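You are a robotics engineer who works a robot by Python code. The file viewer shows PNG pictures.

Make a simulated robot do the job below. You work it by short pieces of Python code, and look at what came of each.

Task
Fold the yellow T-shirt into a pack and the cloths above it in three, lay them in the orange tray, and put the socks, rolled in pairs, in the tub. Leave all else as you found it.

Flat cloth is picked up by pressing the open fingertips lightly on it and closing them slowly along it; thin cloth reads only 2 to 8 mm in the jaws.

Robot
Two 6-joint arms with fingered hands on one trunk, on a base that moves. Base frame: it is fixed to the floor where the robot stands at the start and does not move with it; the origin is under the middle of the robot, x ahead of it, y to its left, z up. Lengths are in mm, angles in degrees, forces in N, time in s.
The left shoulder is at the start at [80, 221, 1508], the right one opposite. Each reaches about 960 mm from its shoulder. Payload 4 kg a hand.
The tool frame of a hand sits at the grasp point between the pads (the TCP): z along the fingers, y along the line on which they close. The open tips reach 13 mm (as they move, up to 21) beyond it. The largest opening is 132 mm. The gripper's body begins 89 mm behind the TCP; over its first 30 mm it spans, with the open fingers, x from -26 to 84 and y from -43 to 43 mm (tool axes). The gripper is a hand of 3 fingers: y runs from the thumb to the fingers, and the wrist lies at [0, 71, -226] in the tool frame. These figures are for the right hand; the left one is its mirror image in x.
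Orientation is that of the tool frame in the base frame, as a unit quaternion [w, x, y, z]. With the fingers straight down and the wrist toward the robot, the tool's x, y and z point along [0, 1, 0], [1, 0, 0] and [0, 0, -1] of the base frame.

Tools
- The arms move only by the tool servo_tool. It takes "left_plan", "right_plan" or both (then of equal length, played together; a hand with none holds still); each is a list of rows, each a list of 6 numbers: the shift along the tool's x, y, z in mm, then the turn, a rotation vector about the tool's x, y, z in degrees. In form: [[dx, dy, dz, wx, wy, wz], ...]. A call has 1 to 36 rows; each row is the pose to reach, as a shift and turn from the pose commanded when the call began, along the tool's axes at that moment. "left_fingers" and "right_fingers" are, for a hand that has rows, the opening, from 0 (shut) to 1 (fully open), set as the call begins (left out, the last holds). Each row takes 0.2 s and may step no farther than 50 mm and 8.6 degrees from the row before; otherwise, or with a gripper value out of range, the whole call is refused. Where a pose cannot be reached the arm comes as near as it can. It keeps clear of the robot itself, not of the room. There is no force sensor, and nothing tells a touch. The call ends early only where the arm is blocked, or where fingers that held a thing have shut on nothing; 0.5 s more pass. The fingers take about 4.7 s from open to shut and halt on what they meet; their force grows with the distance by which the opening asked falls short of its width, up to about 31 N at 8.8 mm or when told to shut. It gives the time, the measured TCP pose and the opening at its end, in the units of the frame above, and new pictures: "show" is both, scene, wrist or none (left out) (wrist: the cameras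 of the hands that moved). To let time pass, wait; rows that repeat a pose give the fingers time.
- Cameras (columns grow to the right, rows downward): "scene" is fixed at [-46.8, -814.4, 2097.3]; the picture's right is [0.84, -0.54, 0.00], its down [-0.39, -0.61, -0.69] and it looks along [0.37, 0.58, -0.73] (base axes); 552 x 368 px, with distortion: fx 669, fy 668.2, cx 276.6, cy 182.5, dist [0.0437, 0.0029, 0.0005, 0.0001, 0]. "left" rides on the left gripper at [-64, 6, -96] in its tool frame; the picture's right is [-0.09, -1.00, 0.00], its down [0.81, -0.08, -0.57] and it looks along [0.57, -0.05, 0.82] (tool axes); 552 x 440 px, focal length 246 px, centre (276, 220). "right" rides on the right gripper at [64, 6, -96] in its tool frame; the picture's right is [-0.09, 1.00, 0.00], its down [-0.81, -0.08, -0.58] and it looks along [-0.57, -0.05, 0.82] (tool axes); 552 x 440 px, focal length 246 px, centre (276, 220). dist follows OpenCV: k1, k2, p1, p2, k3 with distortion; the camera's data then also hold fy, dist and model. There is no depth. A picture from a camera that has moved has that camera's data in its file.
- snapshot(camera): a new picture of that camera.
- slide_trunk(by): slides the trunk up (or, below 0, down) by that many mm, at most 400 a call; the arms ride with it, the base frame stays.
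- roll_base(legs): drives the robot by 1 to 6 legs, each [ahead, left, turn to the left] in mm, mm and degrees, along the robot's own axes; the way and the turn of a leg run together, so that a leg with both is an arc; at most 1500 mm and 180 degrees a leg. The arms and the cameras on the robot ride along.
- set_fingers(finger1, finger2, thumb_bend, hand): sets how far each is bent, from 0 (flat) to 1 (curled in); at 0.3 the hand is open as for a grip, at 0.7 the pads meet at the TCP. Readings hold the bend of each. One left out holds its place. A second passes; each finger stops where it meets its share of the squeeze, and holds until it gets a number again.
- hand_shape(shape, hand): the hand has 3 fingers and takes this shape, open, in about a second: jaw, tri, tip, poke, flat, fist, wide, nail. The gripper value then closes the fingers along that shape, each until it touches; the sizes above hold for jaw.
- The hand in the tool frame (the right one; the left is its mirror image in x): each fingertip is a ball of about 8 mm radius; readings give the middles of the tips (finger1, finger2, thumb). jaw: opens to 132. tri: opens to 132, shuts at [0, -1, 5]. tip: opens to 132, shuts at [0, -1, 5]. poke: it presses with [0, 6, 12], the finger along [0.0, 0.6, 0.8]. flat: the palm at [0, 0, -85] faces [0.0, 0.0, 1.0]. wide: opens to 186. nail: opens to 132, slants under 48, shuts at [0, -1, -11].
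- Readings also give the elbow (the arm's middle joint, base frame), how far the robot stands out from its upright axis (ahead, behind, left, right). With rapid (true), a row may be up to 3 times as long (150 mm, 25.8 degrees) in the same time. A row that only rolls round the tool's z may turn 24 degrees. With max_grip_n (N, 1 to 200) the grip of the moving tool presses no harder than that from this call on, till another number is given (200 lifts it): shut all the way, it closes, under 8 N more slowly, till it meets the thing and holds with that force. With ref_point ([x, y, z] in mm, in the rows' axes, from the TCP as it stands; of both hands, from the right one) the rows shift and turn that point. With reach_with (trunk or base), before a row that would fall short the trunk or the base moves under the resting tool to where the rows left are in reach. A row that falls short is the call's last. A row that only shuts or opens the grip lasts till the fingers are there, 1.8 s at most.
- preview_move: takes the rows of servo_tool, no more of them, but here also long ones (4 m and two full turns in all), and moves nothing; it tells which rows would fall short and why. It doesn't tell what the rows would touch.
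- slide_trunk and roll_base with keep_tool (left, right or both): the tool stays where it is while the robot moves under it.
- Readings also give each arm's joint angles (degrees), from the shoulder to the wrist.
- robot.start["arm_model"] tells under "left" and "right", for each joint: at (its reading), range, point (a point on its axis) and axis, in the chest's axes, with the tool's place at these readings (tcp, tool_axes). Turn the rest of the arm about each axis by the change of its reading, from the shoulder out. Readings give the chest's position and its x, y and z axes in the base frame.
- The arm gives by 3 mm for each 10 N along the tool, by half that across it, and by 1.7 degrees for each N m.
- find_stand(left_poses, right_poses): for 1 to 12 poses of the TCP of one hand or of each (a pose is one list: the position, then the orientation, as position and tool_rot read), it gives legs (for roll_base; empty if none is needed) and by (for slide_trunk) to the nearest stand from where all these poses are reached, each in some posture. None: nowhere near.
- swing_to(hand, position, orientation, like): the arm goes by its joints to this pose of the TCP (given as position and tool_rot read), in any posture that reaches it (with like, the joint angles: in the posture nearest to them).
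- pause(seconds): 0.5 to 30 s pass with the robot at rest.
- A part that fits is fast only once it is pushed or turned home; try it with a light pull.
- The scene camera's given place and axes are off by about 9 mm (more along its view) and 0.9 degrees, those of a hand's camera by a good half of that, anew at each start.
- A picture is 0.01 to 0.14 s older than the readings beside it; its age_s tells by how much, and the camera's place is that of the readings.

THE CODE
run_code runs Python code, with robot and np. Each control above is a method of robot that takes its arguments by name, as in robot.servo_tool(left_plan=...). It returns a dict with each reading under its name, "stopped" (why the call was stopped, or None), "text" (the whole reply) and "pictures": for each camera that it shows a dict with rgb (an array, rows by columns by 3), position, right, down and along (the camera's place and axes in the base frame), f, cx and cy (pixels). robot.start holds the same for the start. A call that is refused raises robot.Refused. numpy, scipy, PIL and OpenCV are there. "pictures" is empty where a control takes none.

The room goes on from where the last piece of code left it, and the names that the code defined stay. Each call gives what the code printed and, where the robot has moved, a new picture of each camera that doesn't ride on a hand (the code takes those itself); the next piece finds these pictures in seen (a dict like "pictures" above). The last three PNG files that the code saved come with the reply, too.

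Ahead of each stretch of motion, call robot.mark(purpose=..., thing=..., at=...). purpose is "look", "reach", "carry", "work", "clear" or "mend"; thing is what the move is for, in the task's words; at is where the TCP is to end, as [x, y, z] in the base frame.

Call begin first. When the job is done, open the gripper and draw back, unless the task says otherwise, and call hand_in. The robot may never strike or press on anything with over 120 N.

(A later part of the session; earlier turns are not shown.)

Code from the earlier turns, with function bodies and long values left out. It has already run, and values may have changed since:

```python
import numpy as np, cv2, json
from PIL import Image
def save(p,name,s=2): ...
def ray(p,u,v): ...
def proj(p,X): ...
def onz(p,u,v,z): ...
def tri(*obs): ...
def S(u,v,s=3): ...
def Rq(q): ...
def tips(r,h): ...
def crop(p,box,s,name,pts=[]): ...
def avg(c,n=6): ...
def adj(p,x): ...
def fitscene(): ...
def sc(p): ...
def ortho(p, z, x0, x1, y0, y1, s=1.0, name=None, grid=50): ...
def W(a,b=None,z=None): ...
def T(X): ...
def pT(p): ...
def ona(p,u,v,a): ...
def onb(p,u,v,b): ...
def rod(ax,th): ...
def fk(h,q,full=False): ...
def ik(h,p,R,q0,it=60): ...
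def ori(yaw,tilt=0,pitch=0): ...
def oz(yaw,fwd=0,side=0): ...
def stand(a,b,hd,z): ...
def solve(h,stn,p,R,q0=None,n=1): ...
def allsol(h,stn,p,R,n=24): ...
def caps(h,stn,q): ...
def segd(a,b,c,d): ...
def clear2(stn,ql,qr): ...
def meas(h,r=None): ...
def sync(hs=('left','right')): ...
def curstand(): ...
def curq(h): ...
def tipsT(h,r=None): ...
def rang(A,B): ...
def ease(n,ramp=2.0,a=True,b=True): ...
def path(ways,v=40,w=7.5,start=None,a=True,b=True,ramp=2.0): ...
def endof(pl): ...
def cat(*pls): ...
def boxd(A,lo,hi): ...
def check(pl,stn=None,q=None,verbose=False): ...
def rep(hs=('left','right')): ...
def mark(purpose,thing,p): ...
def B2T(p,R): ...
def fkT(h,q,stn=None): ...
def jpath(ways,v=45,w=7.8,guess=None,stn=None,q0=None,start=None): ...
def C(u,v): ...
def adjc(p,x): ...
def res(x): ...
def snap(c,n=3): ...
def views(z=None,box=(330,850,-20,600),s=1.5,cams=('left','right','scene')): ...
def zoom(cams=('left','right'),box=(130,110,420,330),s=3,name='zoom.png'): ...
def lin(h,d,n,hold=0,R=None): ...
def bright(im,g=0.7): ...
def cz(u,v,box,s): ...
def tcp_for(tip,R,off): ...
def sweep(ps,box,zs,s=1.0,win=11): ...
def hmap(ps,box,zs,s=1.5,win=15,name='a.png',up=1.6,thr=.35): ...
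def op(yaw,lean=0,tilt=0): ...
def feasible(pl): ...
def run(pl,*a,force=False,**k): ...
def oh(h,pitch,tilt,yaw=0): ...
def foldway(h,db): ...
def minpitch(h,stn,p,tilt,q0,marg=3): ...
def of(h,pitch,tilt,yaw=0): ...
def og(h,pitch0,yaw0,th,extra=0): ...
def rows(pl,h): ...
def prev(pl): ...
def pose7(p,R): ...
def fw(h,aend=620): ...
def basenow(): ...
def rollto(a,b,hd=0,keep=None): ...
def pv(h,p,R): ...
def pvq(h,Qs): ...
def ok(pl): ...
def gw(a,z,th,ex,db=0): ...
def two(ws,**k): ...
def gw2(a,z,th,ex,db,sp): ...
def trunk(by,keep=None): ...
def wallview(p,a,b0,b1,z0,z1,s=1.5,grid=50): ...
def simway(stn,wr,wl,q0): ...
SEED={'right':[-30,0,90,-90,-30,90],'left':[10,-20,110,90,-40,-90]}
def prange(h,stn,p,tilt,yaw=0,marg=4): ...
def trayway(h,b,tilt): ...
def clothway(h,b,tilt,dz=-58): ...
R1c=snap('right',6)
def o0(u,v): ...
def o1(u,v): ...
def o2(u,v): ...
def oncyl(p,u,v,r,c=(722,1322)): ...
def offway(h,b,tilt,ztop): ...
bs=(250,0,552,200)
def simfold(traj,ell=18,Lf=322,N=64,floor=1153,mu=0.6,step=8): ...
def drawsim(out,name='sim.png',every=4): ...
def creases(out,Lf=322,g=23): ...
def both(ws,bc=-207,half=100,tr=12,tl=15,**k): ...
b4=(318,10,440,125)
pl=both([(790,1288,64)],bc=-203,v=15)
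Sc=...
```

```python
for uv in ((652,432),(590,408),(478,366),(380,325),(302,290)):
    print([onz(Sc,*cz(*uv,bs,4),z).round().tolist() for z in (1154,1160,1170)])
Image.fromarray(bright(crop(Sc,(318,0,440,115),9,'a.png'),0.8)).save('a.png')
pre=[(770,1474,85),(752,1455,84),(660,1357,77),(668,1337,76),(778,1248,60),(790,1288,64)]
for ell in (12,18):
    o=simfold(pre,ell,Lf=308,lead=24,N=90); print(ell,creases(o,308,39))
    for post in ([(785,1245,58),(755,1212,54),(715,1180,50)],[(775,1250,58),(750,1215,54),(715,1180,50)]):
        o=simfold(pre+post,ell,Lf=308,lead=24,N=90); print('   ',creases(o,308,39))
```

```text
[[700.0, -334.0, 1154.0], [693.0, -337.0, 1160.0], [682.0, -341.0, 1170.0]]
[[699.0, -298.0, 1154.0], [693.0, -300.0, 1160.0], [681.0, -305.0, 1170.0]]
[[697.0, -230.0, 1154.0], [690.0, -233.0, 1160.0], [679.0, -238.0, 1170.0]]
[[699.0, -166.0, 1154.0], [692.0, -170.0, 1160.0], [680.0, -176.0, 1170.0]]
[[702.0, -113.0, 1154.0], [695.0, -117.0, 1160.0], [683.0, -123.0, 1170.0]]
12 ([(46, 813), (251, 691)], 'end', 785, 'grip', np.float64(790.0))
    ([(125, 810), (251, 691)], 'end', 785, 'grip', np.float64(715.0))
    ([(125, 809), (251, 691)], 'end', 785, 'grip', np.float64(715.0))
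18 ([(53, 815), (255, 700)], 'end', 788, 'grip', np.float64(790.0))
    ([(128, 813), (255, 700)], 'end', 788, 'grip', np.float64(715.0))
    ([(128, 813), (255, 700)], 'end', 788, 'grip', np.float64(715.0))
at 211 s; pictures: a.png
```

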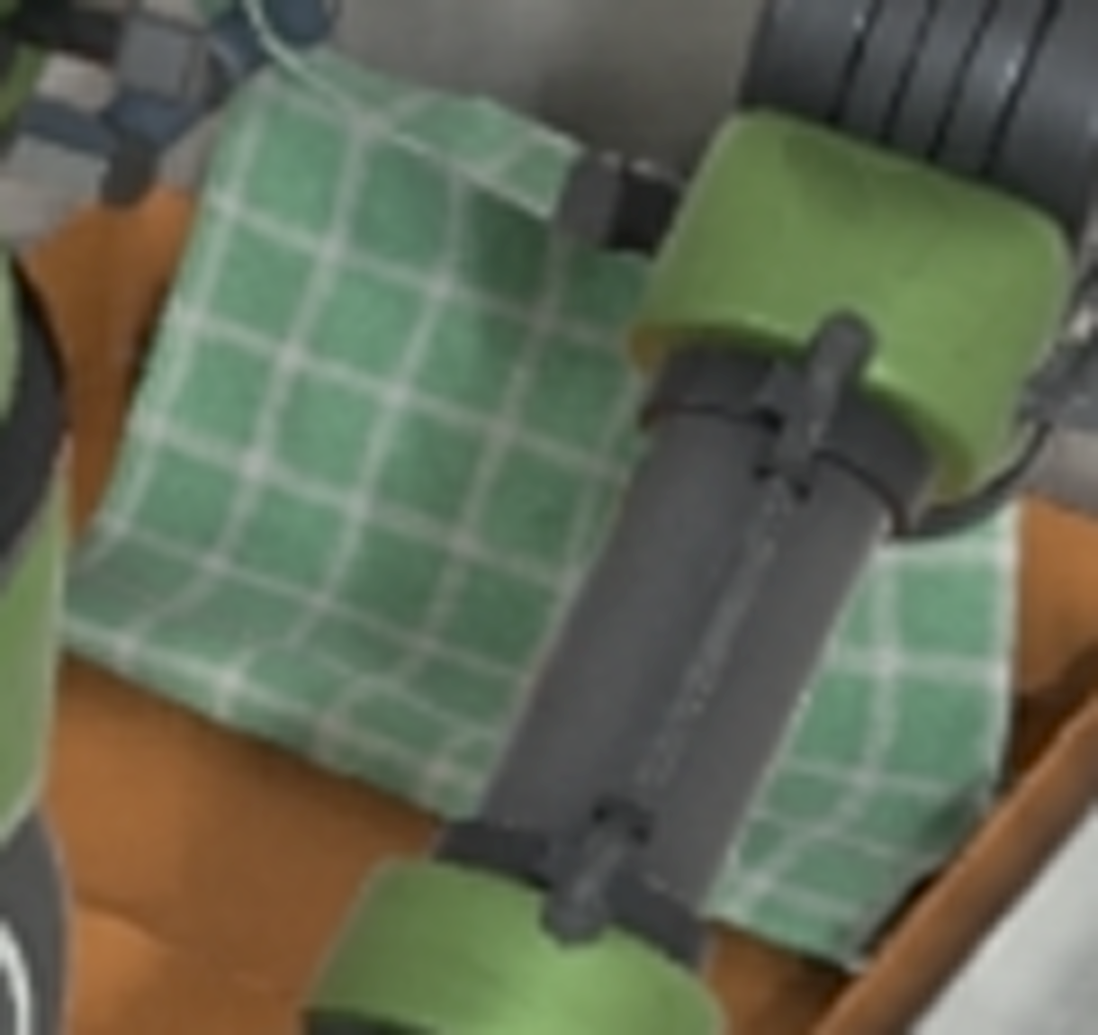

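```python
pl=both([(783,1248,58),(755,1213,54),(716,1183,50)],bc=-203,v=20)
check(pl)
if ok(pl):
    run(pl)
    Sc=snap('scene',6); Image.fromarray(bright(crop(Sc,bs,4,'a.png'),0.8)).save('a.png'); V=views(cams=('left','right'))
```

```text
rows 8 {'right': [0.0, 0.0, 7.4, 2.0], 'left': [0.0, 0.0, 10.2, 2.1]} arms 78 {'shelf': (7, 'l', 5, 7), 'trayfront': (35, 'r', 4, 7), 'wall': (18, 'l', 5, 0), 'top': (381, 'r', 1, 7), 'rail': (32, 'l', 4, 2), 'trayleft': (-7, 'l', 5, 7), 'trayright': (6, 'r', 5, 7)}
   q {'right': [-3.0, 23.0, 95.0, 9.0, -108.0, -2.0], 'left': [-12.0, 25.0, 92.0, 10.0, -105.0, 5.0]}
t 213.6 right [ 717.  -303.5 1182.3] err [ 1.  -0.5 -0.7] 0.1 gap 0.0 tips [[11.8, 4.5, 6.1], [-11.8, 2.7, 5.0], [-0.4, -6.0, 2.6]] tipz [1183.5 1179.6 1176. ]
t 213.6 left [ 716.4 -103.6 1182.4] err [ 0.4 -0.6 -0.6] 0.4 gap 0.0 tips [[-12.5, 3.5, 5.7], [11.7, 2.0, 4.5], [-0.1, -3.1, 3.1]] tipz [1183.6 1179.3 1178.1]
at 214 s; pictures: scene, a.png, hands.png
```

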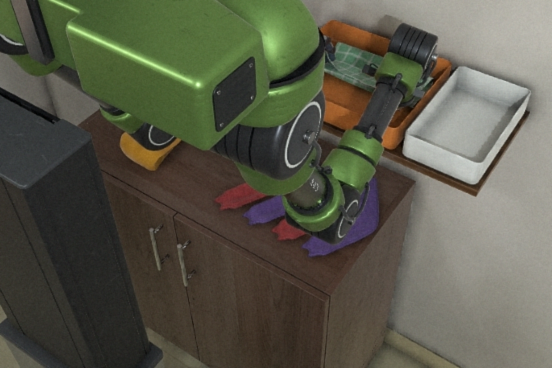

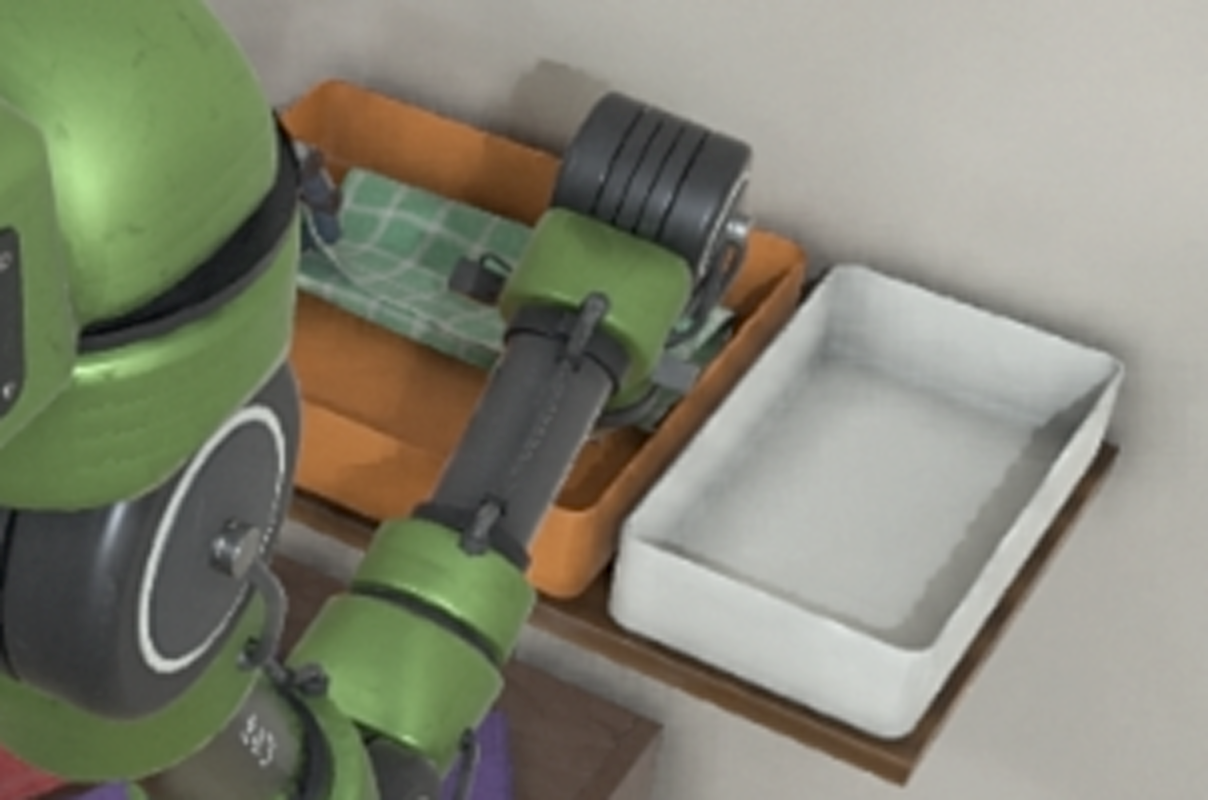

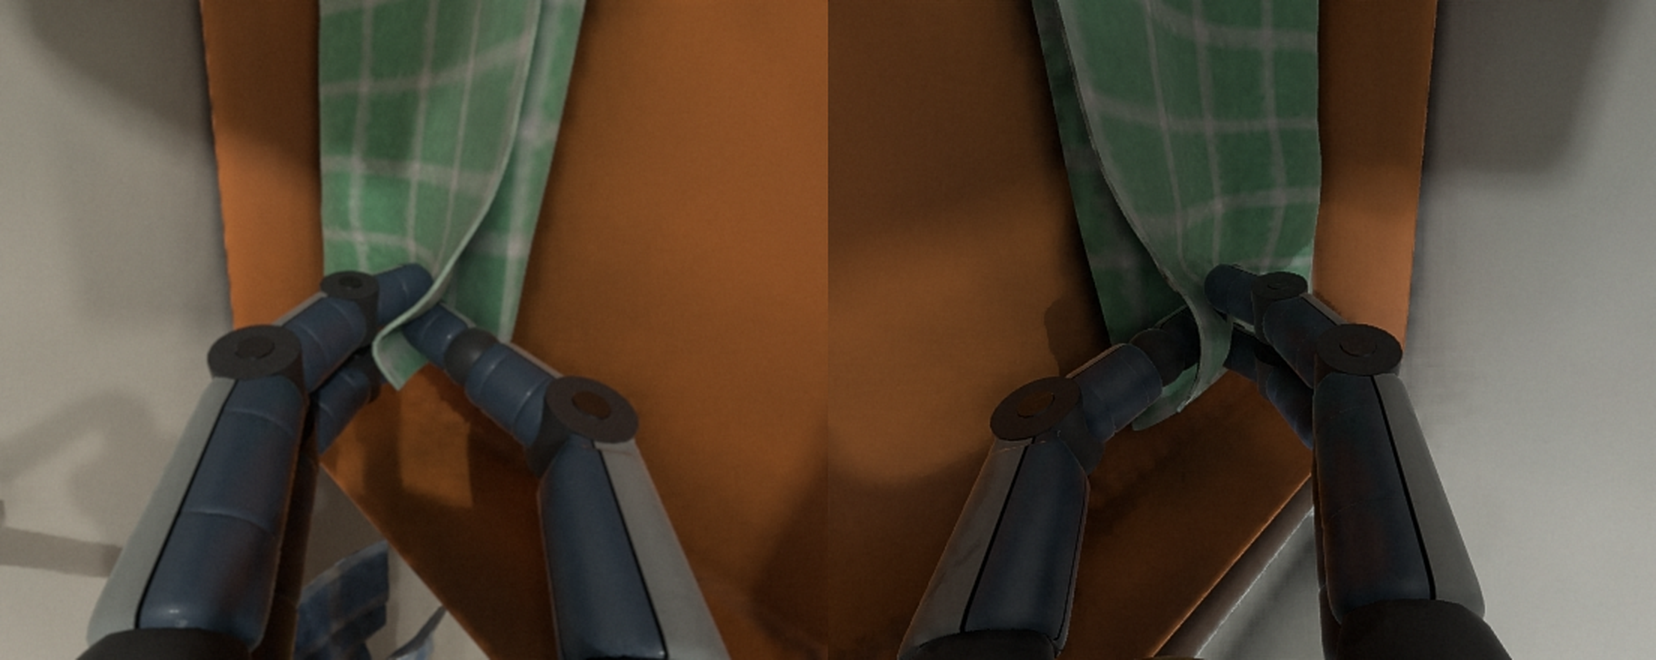

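```python
print('crease2 scene',[onz(Sc,*cz(*uv,bs,4),1166).round().tolist() for uv in ((355,170),(430,195),(530,228),(728,310))])
print('edge scene',[onz(Sc,*cz(*uv,bs,4),1166).round().tolist() for uv in ((370,280),(430,315))])
print('L crease1',[onz(V['left'],*C(*uv),1159).round().tolist() for uv in ((587,0),(553,170),(518,330))],'edge',[onz(V['left'],*C(*uv),1166).round().tolist() for uv in ((541,0),(520,130))],'crease2',[onz(V['left'],*C(*uv),1165).round().tolist() for uv in ((320,0),(322,200))])
print('R crease1',[onz(V['right'],*C(*uv),1159).round().tolist() for uv in ((1033,0),(1068,180),(1135,428))],'edge',[onz(V['right'],*C(*uv),1166).round().tolist() for uv in ((1058,0),(1085,120))],'crease2',[onz(V['right'],*C(*uv),1165).round().tolist() for uv in ((1318,0),(1318,200))])
```

```text
crease2 scene [[803.0, -86.0, 1166.0], [806.0, -136.0, 1166.0], [810.0, -200.0, 1166.0], [803.0, -327.0, 1166.0]]
edge scene [[717.0, -148.0, 1166.0], [708.0, -192.0, 1166.0]]
L crease1 [[649.0, -7.0, 1159.0], [694.0, -152.0, 1159.0], [695.0, -105.0, 1159.0]] edge [[660.0, 1.0, 1166.0], [702.0, -161.0, 1166.0]] crease2 [[824.0, 245.0, 1165.0], [814.0, -137.0, 1165.0]]
R crease1 [[639.0, -397.0, 1159.0], [690.0, -254.0, 1159.0], [692.0, -338.0, 1159.0]] edge [[644.0, -397.0, 1166.0], [695.0, -241.0, 1166.0]] crease2 [[804.0, -663.0, 1165.0], [809.0, -272.0, 1165.0]]
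at 214 s; pictures: none, as the robot has not moved
```

```python
pl=both([(709,1181,50)],bc=-203,v=10,a=False,b=False); run(pl,quiet=True)
mark('clear','green cloth',[610,-303,1290])
pl=both([(707,1184,50),(700,1191,50),(675,1212,52),(610,1290,76)],bc=-203,v=[2,5,14,32],a=False)
check(pl)
if ok(pl):
    run(pl,fl=0.42,fr=0.42)
    Sc=snap('scene',6); Image.fromarray(bright(crop(Sc,bs,4,'a.png'),0.8)).save('a.png'); V=views(cams=('left','right'))
```

```text
rows 11 {'right': [0.0, 0.0, 2.2, 7.6], 'left': [0.0, 0.0, 5.0, 7.5]} arms 78 {'shelf': (7, 'l', 5, 0), 'trayfront': (26, 'l', 4, 5), 'wall': (96, 'l', 5, 0), 'top': (373, 'r', 1, 7), 'rail': (59, 'l', 3, 0), 'trayleft': (-7, 'l', 5, 0), 'trayright': (6, 'r', 5, 0)}
   q {'right': [-4.0, 1.0, 131.0, 7.0, -96.0, -4.0], 'left': [-19.0, 4.0, 128.0, 0.0, -95.0, 6.0]}
t 218.1 right [ 610.6 -303.6 1290.2] err [ 0.6 -0.6  0.2] 0.1 gap 55.4 tips [[11.4, 36.2, 4.2], [-12.3, 35.8, 4.8], [-0.4, -37.4, 5.5]] tipz [1324.9 1323.2 1252.6]
t 218.1 left [ 609.4 -104.6 1289.8] err [-0.6 -1.6 -0.2] 0.1 gap 55.4 tips [[-12.7, 36.8, 5.0], [11.5, 36.4, 5.4], [-0.1, -36.4, 4.0]] tipz [1325.1 1323.1 1253.6]
at 218 s; pictures: scene, a.png, hands.png
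```

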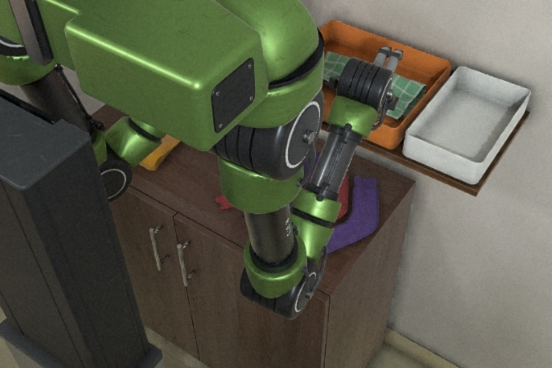

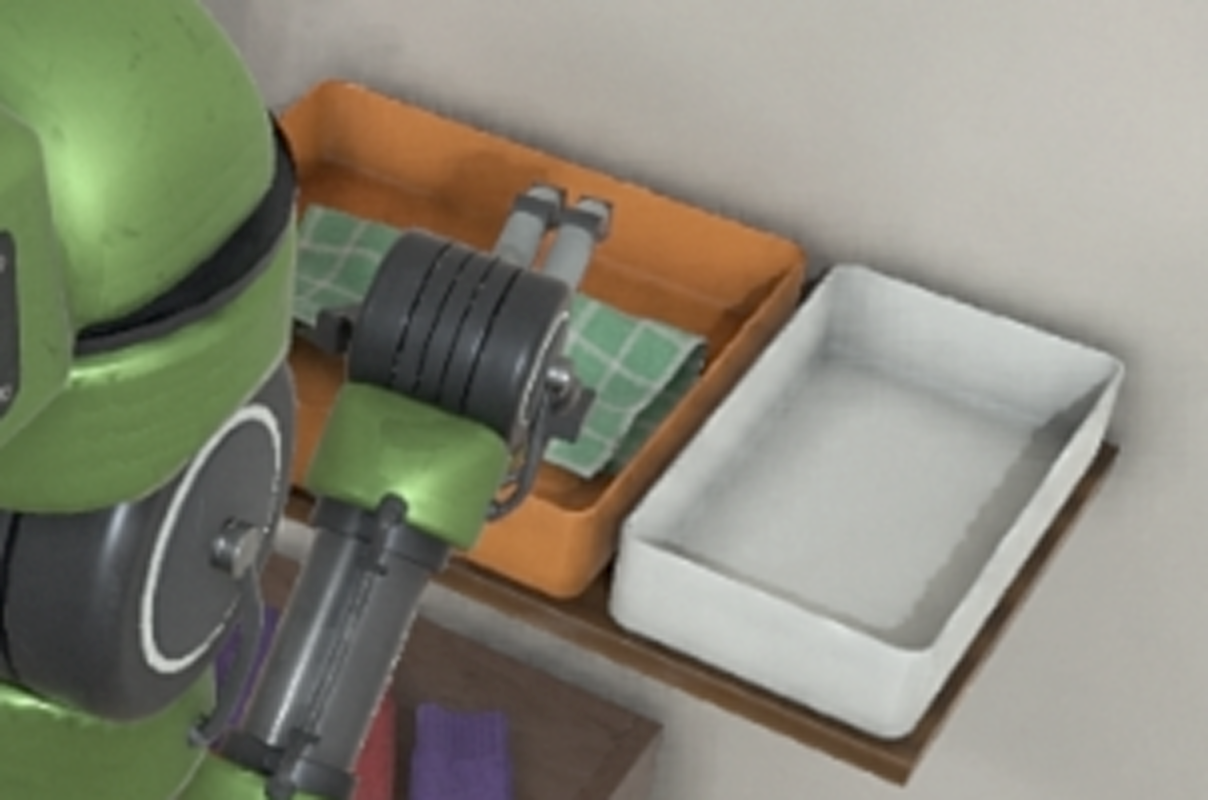

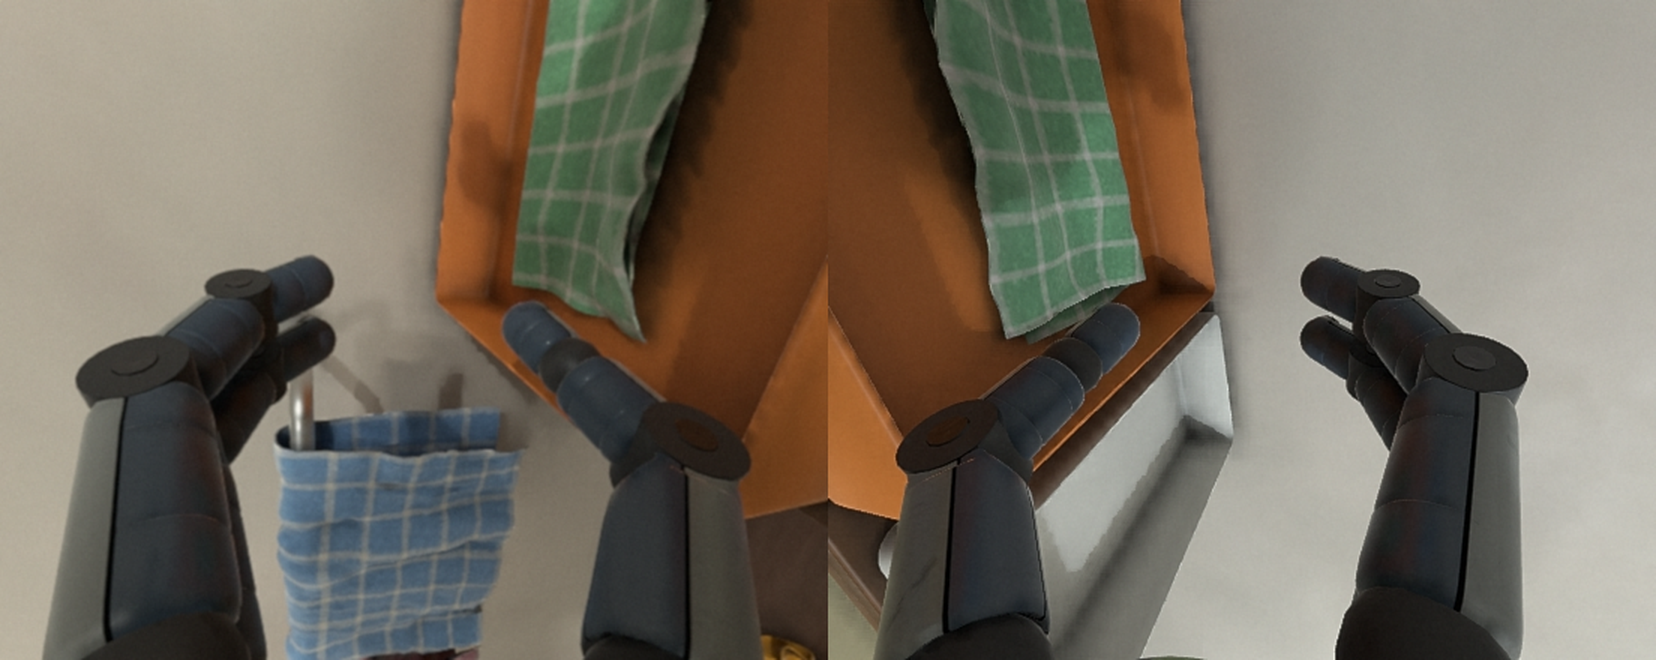

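```python
def c2(u,v): return ((u+.5)/1.5-.5)%552, max(0,(v+.5)/1.5-.5)
C=c2
print('crease2 scene',[onz(Sc,*cz(*uv,bs,4),1166).round().tolist() for uv in ((312,207),(400,228),(580,298),(703,338))])
print('edge scene',[onz(Sc,*cz(*uv,bs,4),1158).round().tolist() for uv in ((590,477),(545,460),(298,320))])
print('R',tri((V['right'],*C(1143,280)),(Sc,*cz(703,338,bs,4))),tri((V['right'],*C(1006,338)),(Sc,*cz(590,477,bs,4))))
print('L',tri((V['left'],*C(513,285)),(Sc,*cz(312,207,bs,4))))
a_=bright(crop(V['left'],(300,0,500,250),4,'a.png'),0.6); b_=bright(crop(V['right'],(40,0,240,250),4,'a.png'),0.6); Image.fromarray(np.hstack([a_,b_])).save('a.png')
```

```text
crease2 scene [[758.0, -84.0, 1166.0], [769.0, -137.0, 1166.0], [768.0, -254.0, 1166.0], [773.0, -327.0, 1166.0]]
edge scene [[645.0, -326.0, 1158.0], [644.0, -300.0, 1158.0], [673.0, -128.0, 1158.0]]
R (array([ 765.9, -329.3, 1169.3]), [2.0, 2.0]) (array([ 641.8, -325.9, 1158.7]), [1.5, 1.5])
L (array([ 757.4,  -84.3, 1167.7]), [1.2, 1.2])
at 218 s; pictures: a.png
```

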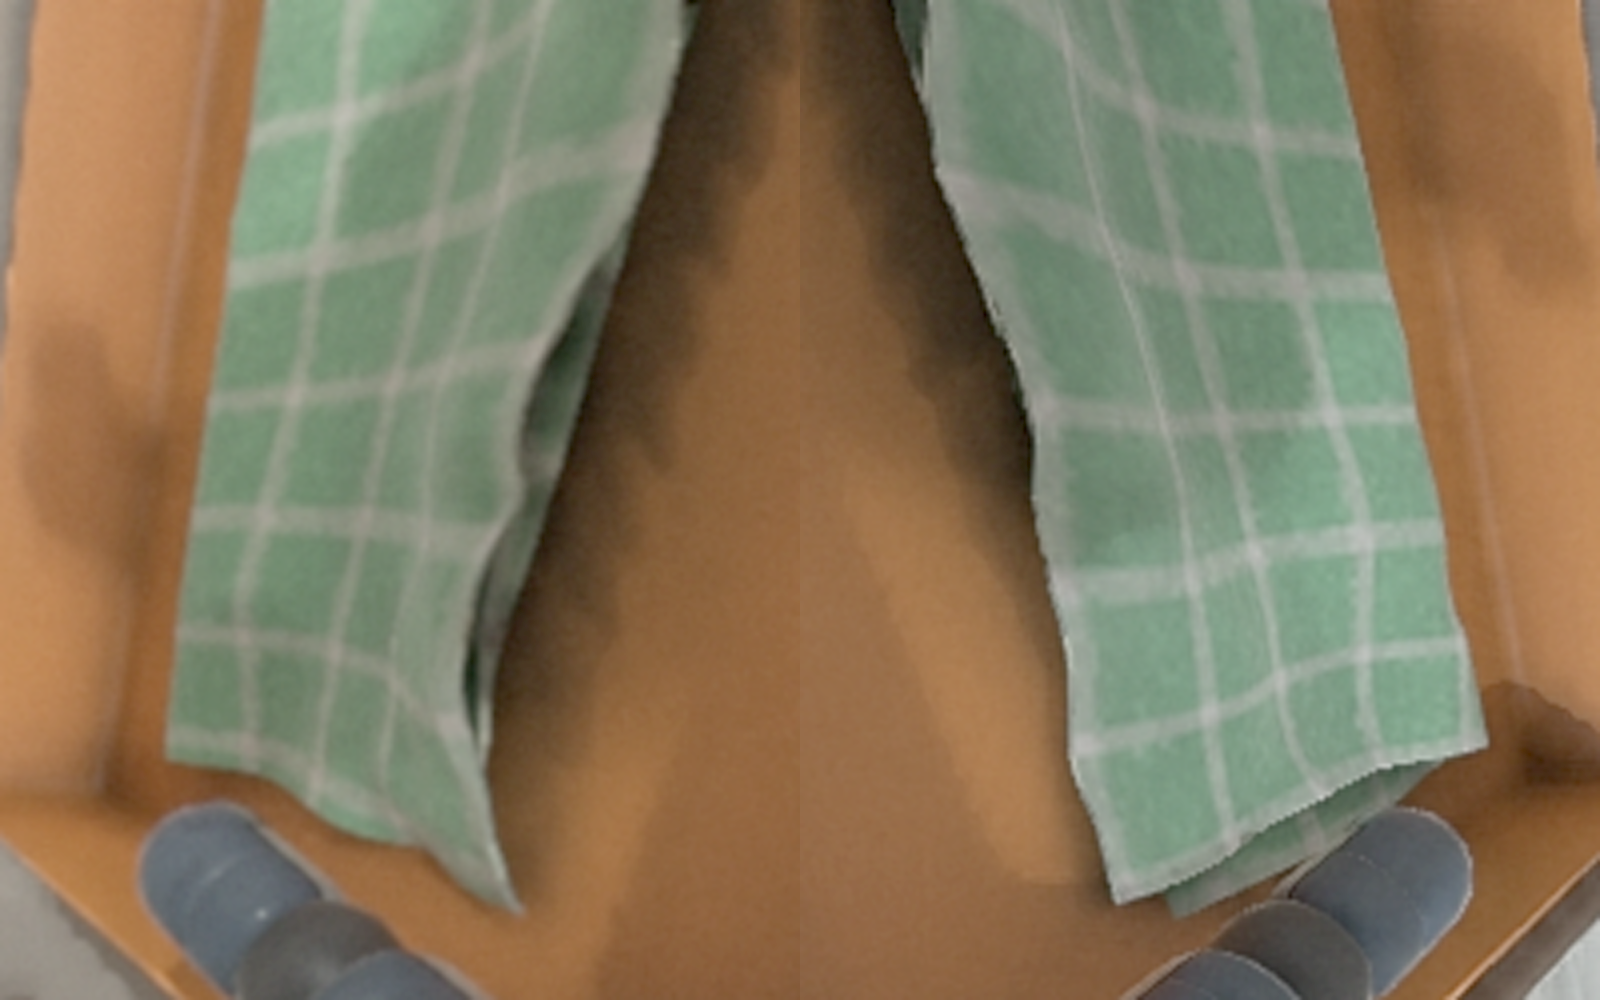

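```python
def clothway2(h,b,tilt):
    return [([612,b,1128],oh(h,124,tilt)),([712,b,1191],oh(h,127,tilt))]+offway(h,b,tilt,1645)
for b0_,bR in ((160,290),(200,290),(-80,50),(-50,50)):
    print(b0_); simway(stand(8,b0_,0,1585),clothway2('right',bR,12),clothway2('left',bR+197,15),SEED)
def trayway2(h,b,tilt):
    return [([a,b,z],oh(h,p,tilt)) for a,z,p in ((615,1600,108),(735,1560,95),(735,1485,86),(625,1370,80),(745,1275,62),(672,1195,52))]
for b0_ in (-80,-50):
    print(b0_); simway(stand(8,b0_,0,1585),trayway2('right',-303,12),trayway2('left',-103,15),{'right':[0,25,130,0,-100,0],'left':[0,25,130,0,-100,0]})
```

```text
160
start {'right': ([-45.0, 15.0, 52.0, -110.0, -38.0, 113.0], 0), 'left': ([28.0, -0.0, 71.0, 102.0, -40.0, -119.0], 0)}
rows 23 {'right': [0.0, 0.0, 24.9, 17.7], 'left': [0.0, 0.0, 10.0, 12.8]} arms 75 {'shelf': (218, 'r', 2, 4), 'trayfront': (228, 'r', 1, 3), 'wall': (95, 'l', 5, 4), 'top': (177, 'l', 3, 0), 'rail': (-36, 'r', 5, 3), 'trayleft': (228, 'r', 1, 3), 'trayright': (458, 'r', 1, 4)}
   q {'right': [-46.0, 39.0, 120.0, -34.0, -90.0, 7.0], 'left': [29.0, 34.0, 135.0, 39.0, -99.0, -13.0]}
200
start {'right': ([-41.0, 9.0, 60.0, -111.0, -34.0, 112.0], 0), 'left': ([22.0, -3.0, 74.0, 105.0, -35.0, -121.0], 0)}
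rows 23 {'right': [0.0, 0.0, 20.5, 18.6], 'left': [0.0, 0.0, 6.8, 14.3]} arms 75 {'shelf': (226, 'r', 2, 4), 'trayfront': (238, 'r', 2, 4), 'wall': (95, 'l', 5, 4), 'top': (178, 'l', 3, 0), 'rail': (-36, 'r', 5, 3), 'trayleft': (238, 'r', 2, 4), 'trayright': (476, 'r', 1, 4)}
   q {'right': [-42.0, 37.0, 125.0, -30.0, -92.0, 5.0], 'left': [23.0, 33.0, 138.0, 33.0, -101.0, -11.0]}
-80
start {'right': ([-45.0, 15.0, 52.0, -110.0, -38.0, 113.0], 0), 'left': ([28.0, -0.0, 71.0, 102.0, -40.0, -119.0], 0)}
rows 23 {'right': [0.0, 0.0, 24.9, 17.7], 'left': [0.0, 0.0, 10.0, 12.8]} arms 75 {'shelf': (12, 'r', 4, 4), 'trayfront': (27, 'r', 4, 5), 'wall': (95, 'l', 5, 4), 'top': (177, 'l', 3, 0), 'rail': (-36, 'r', 5, 3), 'trayleft': (27, 'r', 4, 5), 'trayright': (269, 'r', 1, 4)}
   q {'right': [-46.0, 39.0, 120.0, -34.0, -90.0, 7.0], 'left': [29.0, 34.0, 135.0, 39.0, -99.0, -13.0]}
-50
start {'right': ([-42.0, 10.0, 58.0, -110.0, -35.0, 112.0], 0), 'left': ([24.0, -2.0, 74.0, 104.0, -36.0, -121.0], 0)}
rows 23 {'right': [0.0, 0.0, 21.8, 18.3], 'left': [0.0, 0.0, 7.5, 13.9]} arms 75 {'shelf': (12, 'r', 4, 4), 'trayfront': (27, 'r', 4, 5), 'wall': (95, 'l', 5, 4), 'top': (178, 'l', 3, 0), 'rail': (-36, 'r', 5, 3), 'trayleft': (27, 'r', 4, 5), 'trayright': (280, 'r', 1, 3)}
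   q {'right': [-43.0, 38.0, 124.0, -31.0, -92.0, 5.0], 'left': [24.0, 33.0, 138.0, 35.0, -100.0, -12.0]}
-80
start {'right': ([9.0, 27.0, 143.0, 18.0, -103.0, -7.0], 0), 'left': ([-32.0, 30.0, 133.0, -18.0, -97.0, 0.0], 0)}
rows 22 {'right': [0.0, 0.0, 4.0, 9.0], 'left': [0.0, 0.0, 10.7, 8.8]} arms 78 {'shelf': (19, 'l', 5, 21), 'trayfront': (11, 'r', 4, 21), 'wall': (62, 'l', 5, 17), 'top': (375, 'r', 1, 21), 'rail': (49, 'l', 4, 17), 'trayleft': (-3, 'l', 5, 21), 'trayright': (10, 'r', 5, 21)}
   q {'right': [6.0, 17.0, 104.0, 11.0, -111.0, -10.0], 'left': [-22.0, 22.0, 97.0, 7.0, -104.0, 14.0]}
-50
start {'right': ([15.0, 27.0, 142.0, 23.0, -102.0, -9.0], 0), 'left': ([-35.0, 32.0, 130.0, -21.0, -96.0, 2.0], 0)}
rows 22 {'right': [0.0, 0.0, 3.6, 8.9], 'left': [0.0, 0.0, 11.9, 8.8]} arms 78 {'shelf': (19, 'l', 5, 21), 'trayfront': (11, 'r', 4, 21), 'wall': (62, 'l', 5, 17), 'top': (376, 'r', 1, 21), 'rail': (49, 'l', 4, 17), 'trayleft': (-3, 'l', 5, 21), 'trayright': (10, 'r', 5, 21)}
   q {'right': [10.0, 18.0, 103.0, 12.0, -111.0, -13.0], 'left': [-25.0, 24.0, 94.0, 6.0, -103.0, 16.0]}
at 218 s; pictures: none, as the robot has not moved
```

```python
Lb0=V['left']
mark('reach','pink cloth',[612,292,1128])
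rollto(8,180,0)
Lp0=snap('left',5); Rp0=snap('right',5)
pl=path({'right':[([598,170,1190],oh('right',104,12)),([612,292,1128],oh('right',124,12))],'left':[([598,368,1190],oh('left',104,15)),([612,482,1128],oh('left',124,15))]},v=42)
check(pl)
if ok(pl):
    run(pl)
    V=views(cams=('left','right')); Lp1=snap('left',6); Rp1=snap('right',6)
    Sc=snap('scene',6); Image.fromarray(bright(crop(Sc,(140,0,552,200),3.5,'a.png'),0.8)).save('a.png')
    Image.fromarray(np.hstack([Lp0['rgb'],Rp0['rgb']])).resize((1656,660),Image.LANCZOS).save('b.png')
```

```text
base (array([  9.1, 181.7]), np.float64(-0.1234113078364345)) None
rows 9 {'right': [0.0, 0.0, 16.9, 25.9], 'left': [0.0, 0.0, 19.3, 28.6]} arms 69 {'shelf': (113, 'r', 4, 1), 'trayfront': (81, 'r', 5, 0), 'wall': (194, 'r', 5, 8), 'top': (173, 'r', 3, 8), 'rail': (66, 'r', 5, 0), 'trayleft': (82, 'r', 5, 0), 'trayright': (348, 'r', 4, 0)}
   q {'right': [-43.0, 11.0, 57.0, -109.0, -36.0, 111.0], 'left': [24.0, -3.0, 74.0, 104.0, -37.0, -120.0]}
t 224.2 right [ 612.8  290.6 1128.1] err [ 0.8 -1.4  0.1] 0.4 gap 55.4 tips [[11.4, 36.2, 4.2], [-12.3, 35.8, 4.8], [-0.4, -37.4, 5.5]] tipz [1159.2 1161.8 1100.1]
t 224.2 left [ 612.5  481.  1128. ] err [ 0.5 -1.   0. ] 0.1 gap 55.0 tips [[-12.7, 36.8, 5.0], [11.5, 36.4, 5.4], [-0.1, -36.4, 4.0]] tipz [1159.4 1162.8 1100. ]
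at 224 s; pictures: scene, hands.png, a.png, b.png
```

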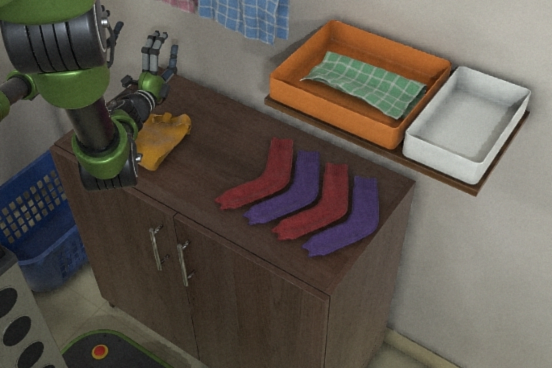

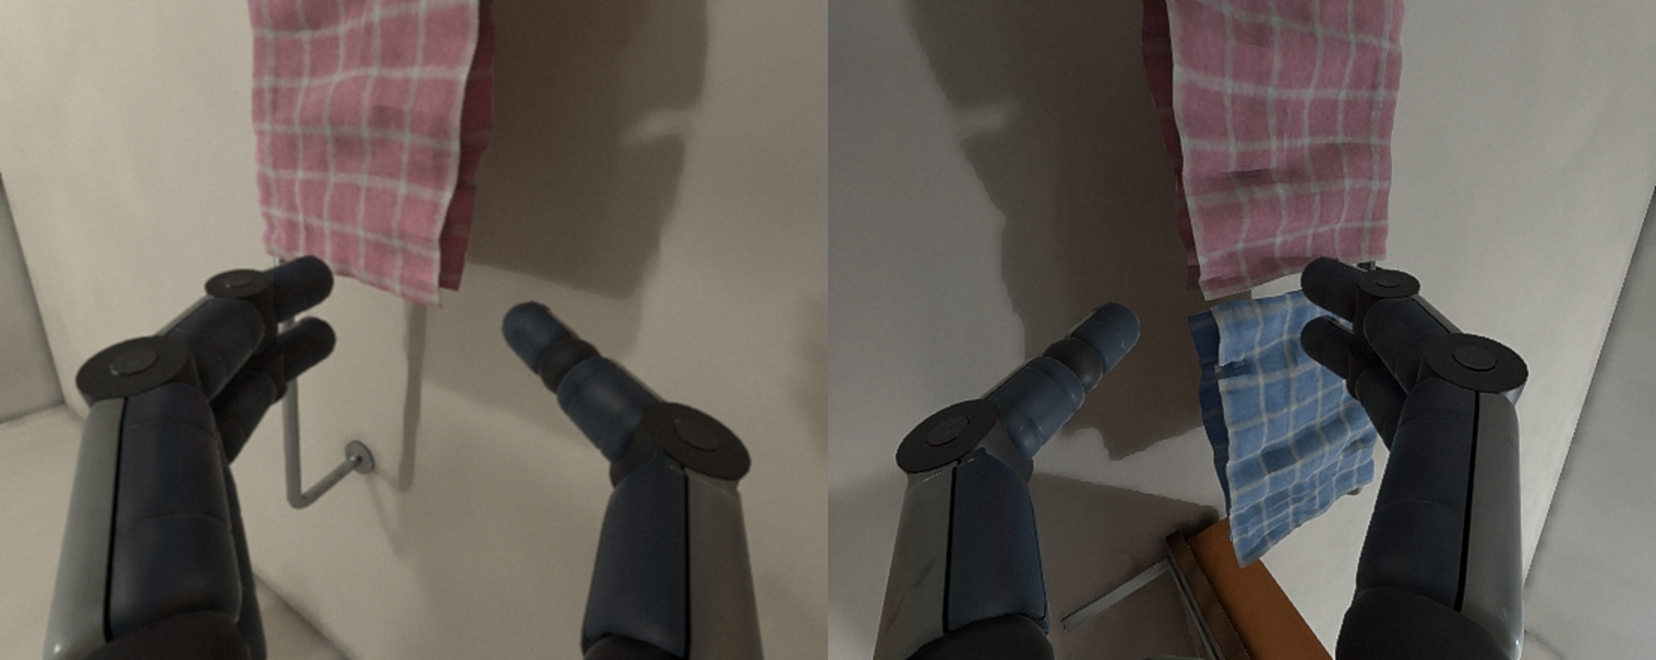

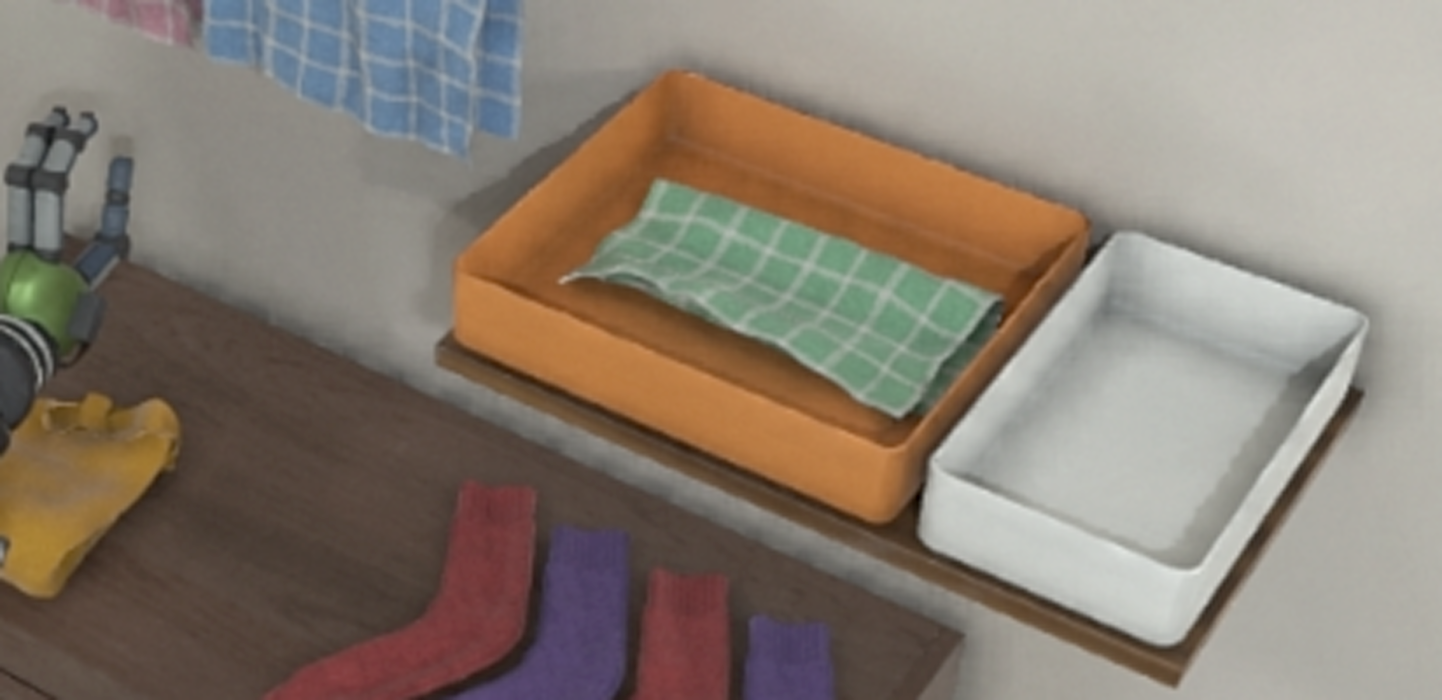

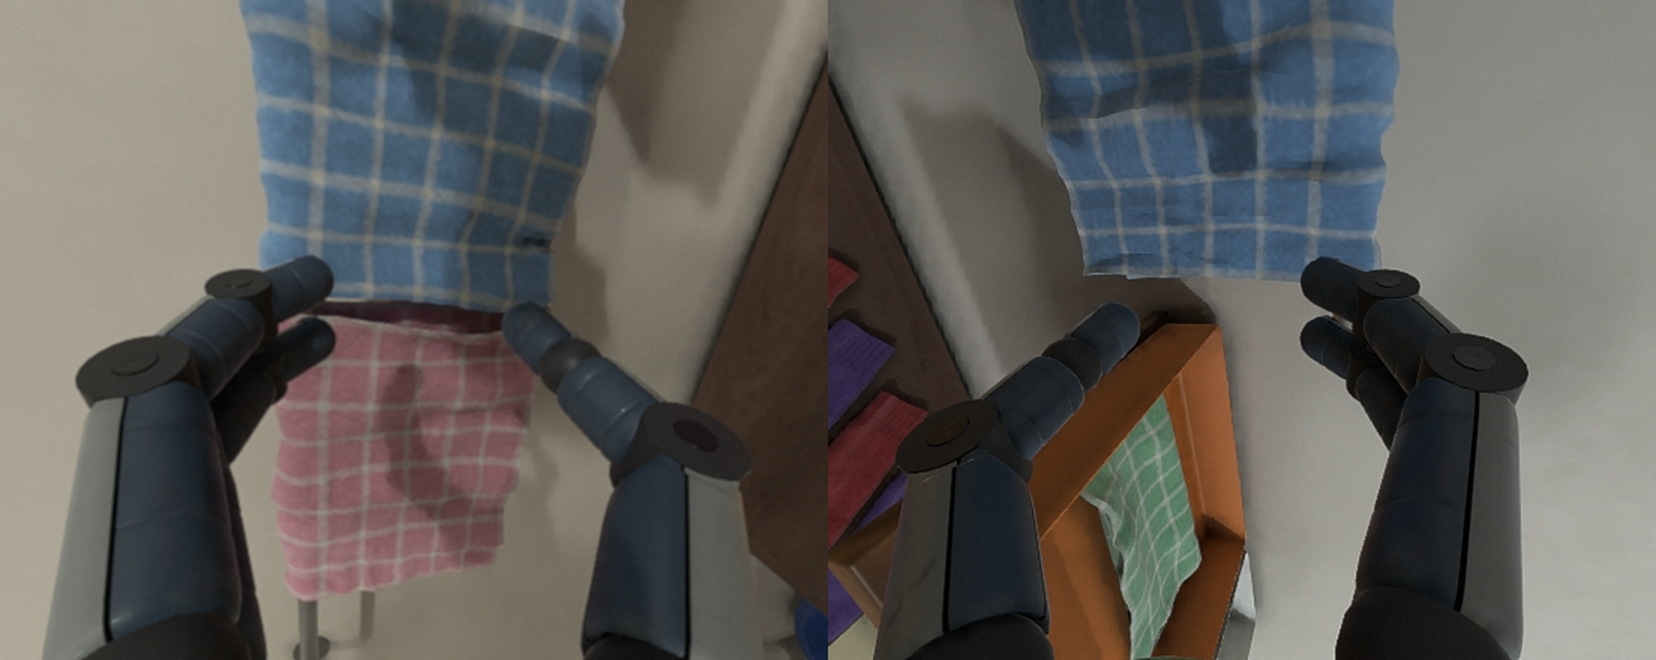

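```python
bl=(250,90,340,215); br=(205,90,295,260)
a_=bright(crop(Lp1,bl,8,'a.png'),0.7); Image.fromarray(a_).save('a.png')
b_=bright(crop(Rp1,br,7,'b.png'),0.55); Image.fromarray(b_).save('b.png')
c_=bright(crop(Sc,(150,0,300,50),9,'c.png'),0.8); Image.fromarray(c_).save('c.png')
```

```text
at 224 s; pictures: a.png, b.png, c.png
```

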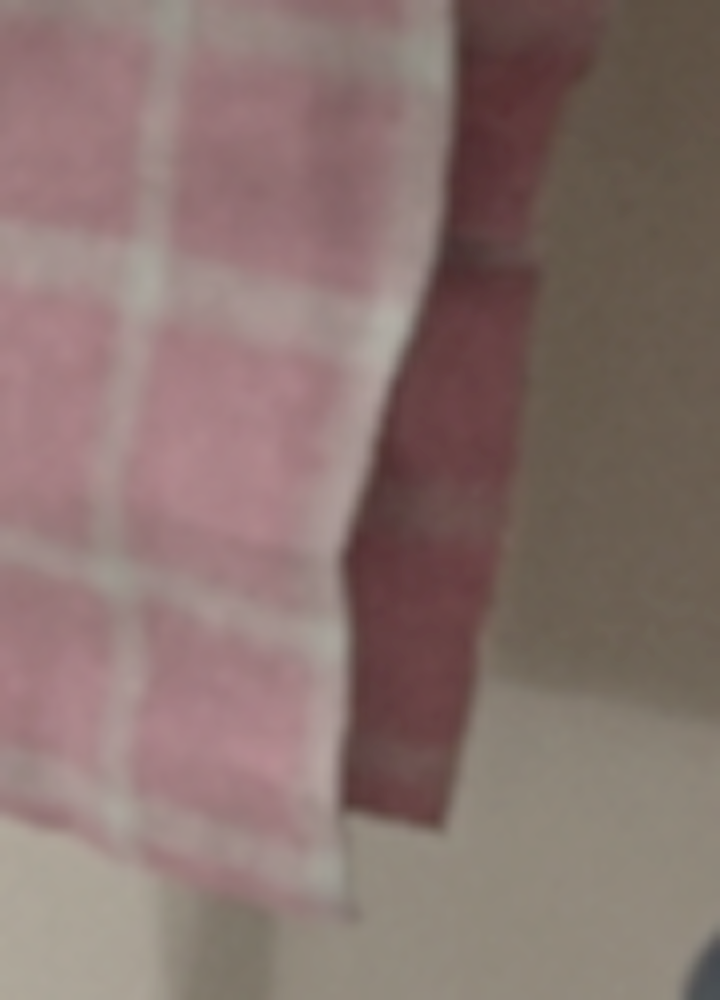

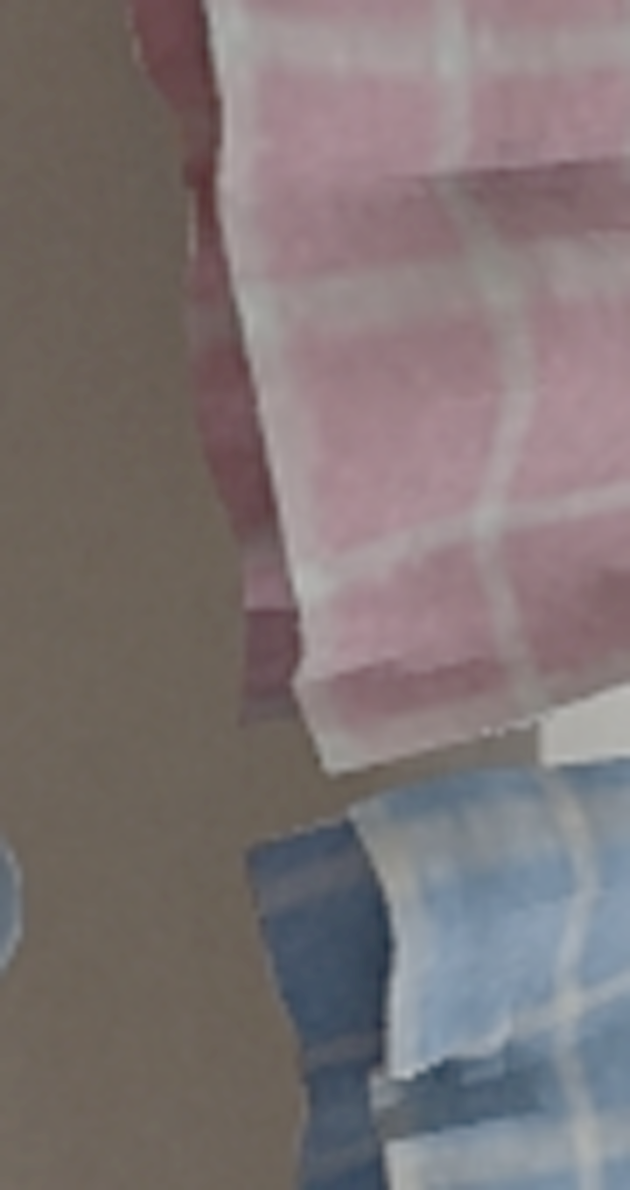

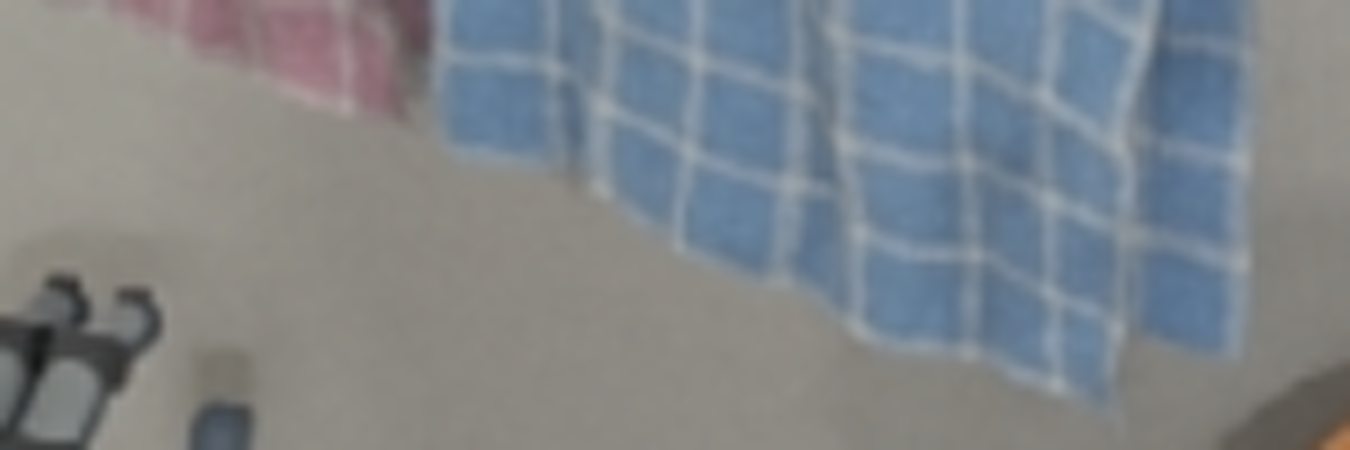

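```python
brR1=(190,50,320,290)
def oL(u,v): return (Lp1,*cz(u,v,bl,8))
def oR(u,v): return (Rp1,*cz(u,v,br,7))
def oS(u,v): return (Sc,*cz(u,v,(150,0,300,50),9))
def oG(u,v): return (R1c,*cz(u,v,brR1,5))
print('pinkFL',tri(oL(355,920),oG(303,812),(Lp0,*C(497,563))))
print('pinkBL',tri(oL(445,830),oG(277,817)))
print('pinkFR',tri(oR(328,775),oS(415,125)), 's1',tri(oR(295,590),oS(345,110)))
print('blueFL',tri(oR(350,815),oS(448,155)), tri(oR(350,815),oS(448,155),(Lp0,*C(552,303))))
print('blueFR',tri((Rp1,*C(1240,568)),oS(1108,412),(Rp0,*C(1084,274)),(Lb0,*C(524,450))))
print('blueBR',tri(oS(1238,358),(Lb0,*C(500,408))))
for z in (1167,1170,1173):
    print(z,'Lfront',[onz(*oL(u,v),z).round()[:2].tolist() for u,v in ((355,920),(348,800),(352,650),(342,560),(400,370))],'Lback',[onz(*oL(u,v),z).round()[:2].tolist() for u,v in ((445,830),(478,650),(505,520),(540,265))])
    print(z,'Rfront',[onz(*oR(u,v),z).round()[:2].tolist() for u,v in ((328,775),(298,690),(295,590),(255,380))],'Rback',[onz(*oR(u,v),z).round()[:2].tolist() for u,v in ((240,725),(243,610),(235,530),(200,420))])
```

```text
pinkFL (array([ 708.1,  503.3, 1165.8]), [3.8, 2.4, 4.0])
pinkBL (array([ 730.2,  497.2, 1170. ]), [0.6, 0.6])
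pinkFR (array([ 707. ,  268.6, 1168.3]), [1.5, 1.5]) s1 (array([ 705.2,  293.1, 1165.9]), [0.8, 0.8])
blueFL (array([ 705.6,  259.8, 1166.8]), [3.0, 3.0]) (array([ 706.3,  257.4, 1167.2]), [4.7, 2.4, 3.7])
blueFR (array([ 702.3,   31.5, 1166.4]), [2.9, 3.5, 2.2, 1.3])
blueBR (array([ 737.7,   15.9, 1172.6]), [0.0, 0.0])
1167 Lfront [[702.0, 502.0], [697.0, 488.0], [695.0, 472.0], [691.0, 463.0], [698.0, 445.0]] Lback [[722.0, 495.0], [725.0, 475.0], [728.0, 460.0], [728.0, 433.0]]
1167 Rfront [[706.0, 268.0], [712.0, 278.0], [709.0, 292.0], [712.0, 317.0]] Rback [[734.0, 269.0], [726.0, 286.0], [725.0, 297.0], [731.0, 311.0]]
1170 Lfront [[708.0, 504.0], [703.0, 489.0], [700.0, 473.0], [696.0, 463.0], [704.0, 445.0]] Lback [[729.0, 497.0], [732.0, 476.0], [734.0, 461.0], [735.0, 433.0]]
1170 Rfront [[713.0, 265.0], [719.0, 276.0], [715.0, 290.0], [719.0, 316.0]] Rback [[741.0, 266.0], [734.0, 285.0], [732.0, 296.0], [739.0, 310.0]]
1173 Lfront [[714.0, 506.0], [709.0, 491.0], [706.0, 474.0], [702.0, 464.0], [710.0, 445.0]] Lback [[735.0, 499.0], [738.0, 477.0], [741.0, 461.0], [742.0, 433.0]]
1173 Rfront [[719.0, 263.0], [726.0, 274.0], [722.0, 289.0], [725.0, 316.0]] Rback [[749.0, 264.0], [741.0, 283.0], [739.0, 295.0], [746.0, 309.0]]
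at 224 s; pictures: none, as the robot has not moved
```

```python
pl=path({'right':[([675,290,1156],oh('right',126,12)),([701,290,1171],oh('right',127,12)),([701,290,1189],oh('right',127,12))],
         'left':[([672,482,1158],oh('left',126,15)),([698,482,1173],oh('left',127,15)),([698,482,1191],oh('left',127,15))]},v=[25,14,10])
check(pl)
if ok(pl):
    run(pl,fl=0.24,fr=0.24)
    zoom(box=(160,100,400,320),s=3.4)
```

```text
rows 8 {'right': [0.0, 0.0, 42.9, 3.9], 'left': [0.0, 0.0, 51.0, 3.2]} arms 69 {'shelf': (226, 'r', 2, 7), 'trayfront': (238, 'r', 2, 5), 'wall': (105, 'r', 5, 7), 'top': (177, 'r', 3, 0), 'rail': (-31, 'r', 5, 7), 'trayleft': (238, 'r', 2, 5), 'trayright': (468, 'r', 1, 5)}
   q {'right': [-36.0, 21.0, 53.0, -114.0, -29.0, 112.0], 'left': [19.0, 8.0, 71.0, 101.0, -31.0, -114.0]}
t 226.7 right [ 701.7  288.8 1189. ] err [ 0.7 -1.2  0. ] 0.3 gap 32.6 tips [[12.1, 23.3, 4.6], [-12.0, 23.1, 5.4], [0.4, -25.3, 4.0]] tipz [1208.8 1212.1 1171. ]
t 226.7 left [ 698.9  481.6 1191.2] err [ 0.9 -0.4  0.2] 0.2 gap 31.7 tips [[-11.8, 22.8, 4.7], [11.2, 24.4, 4.9], [-0.5, -24.8, 4.4]] tipz [1210.4 1215.3 1173.8]
at 227 s; pictures: scene, zoom.png
```

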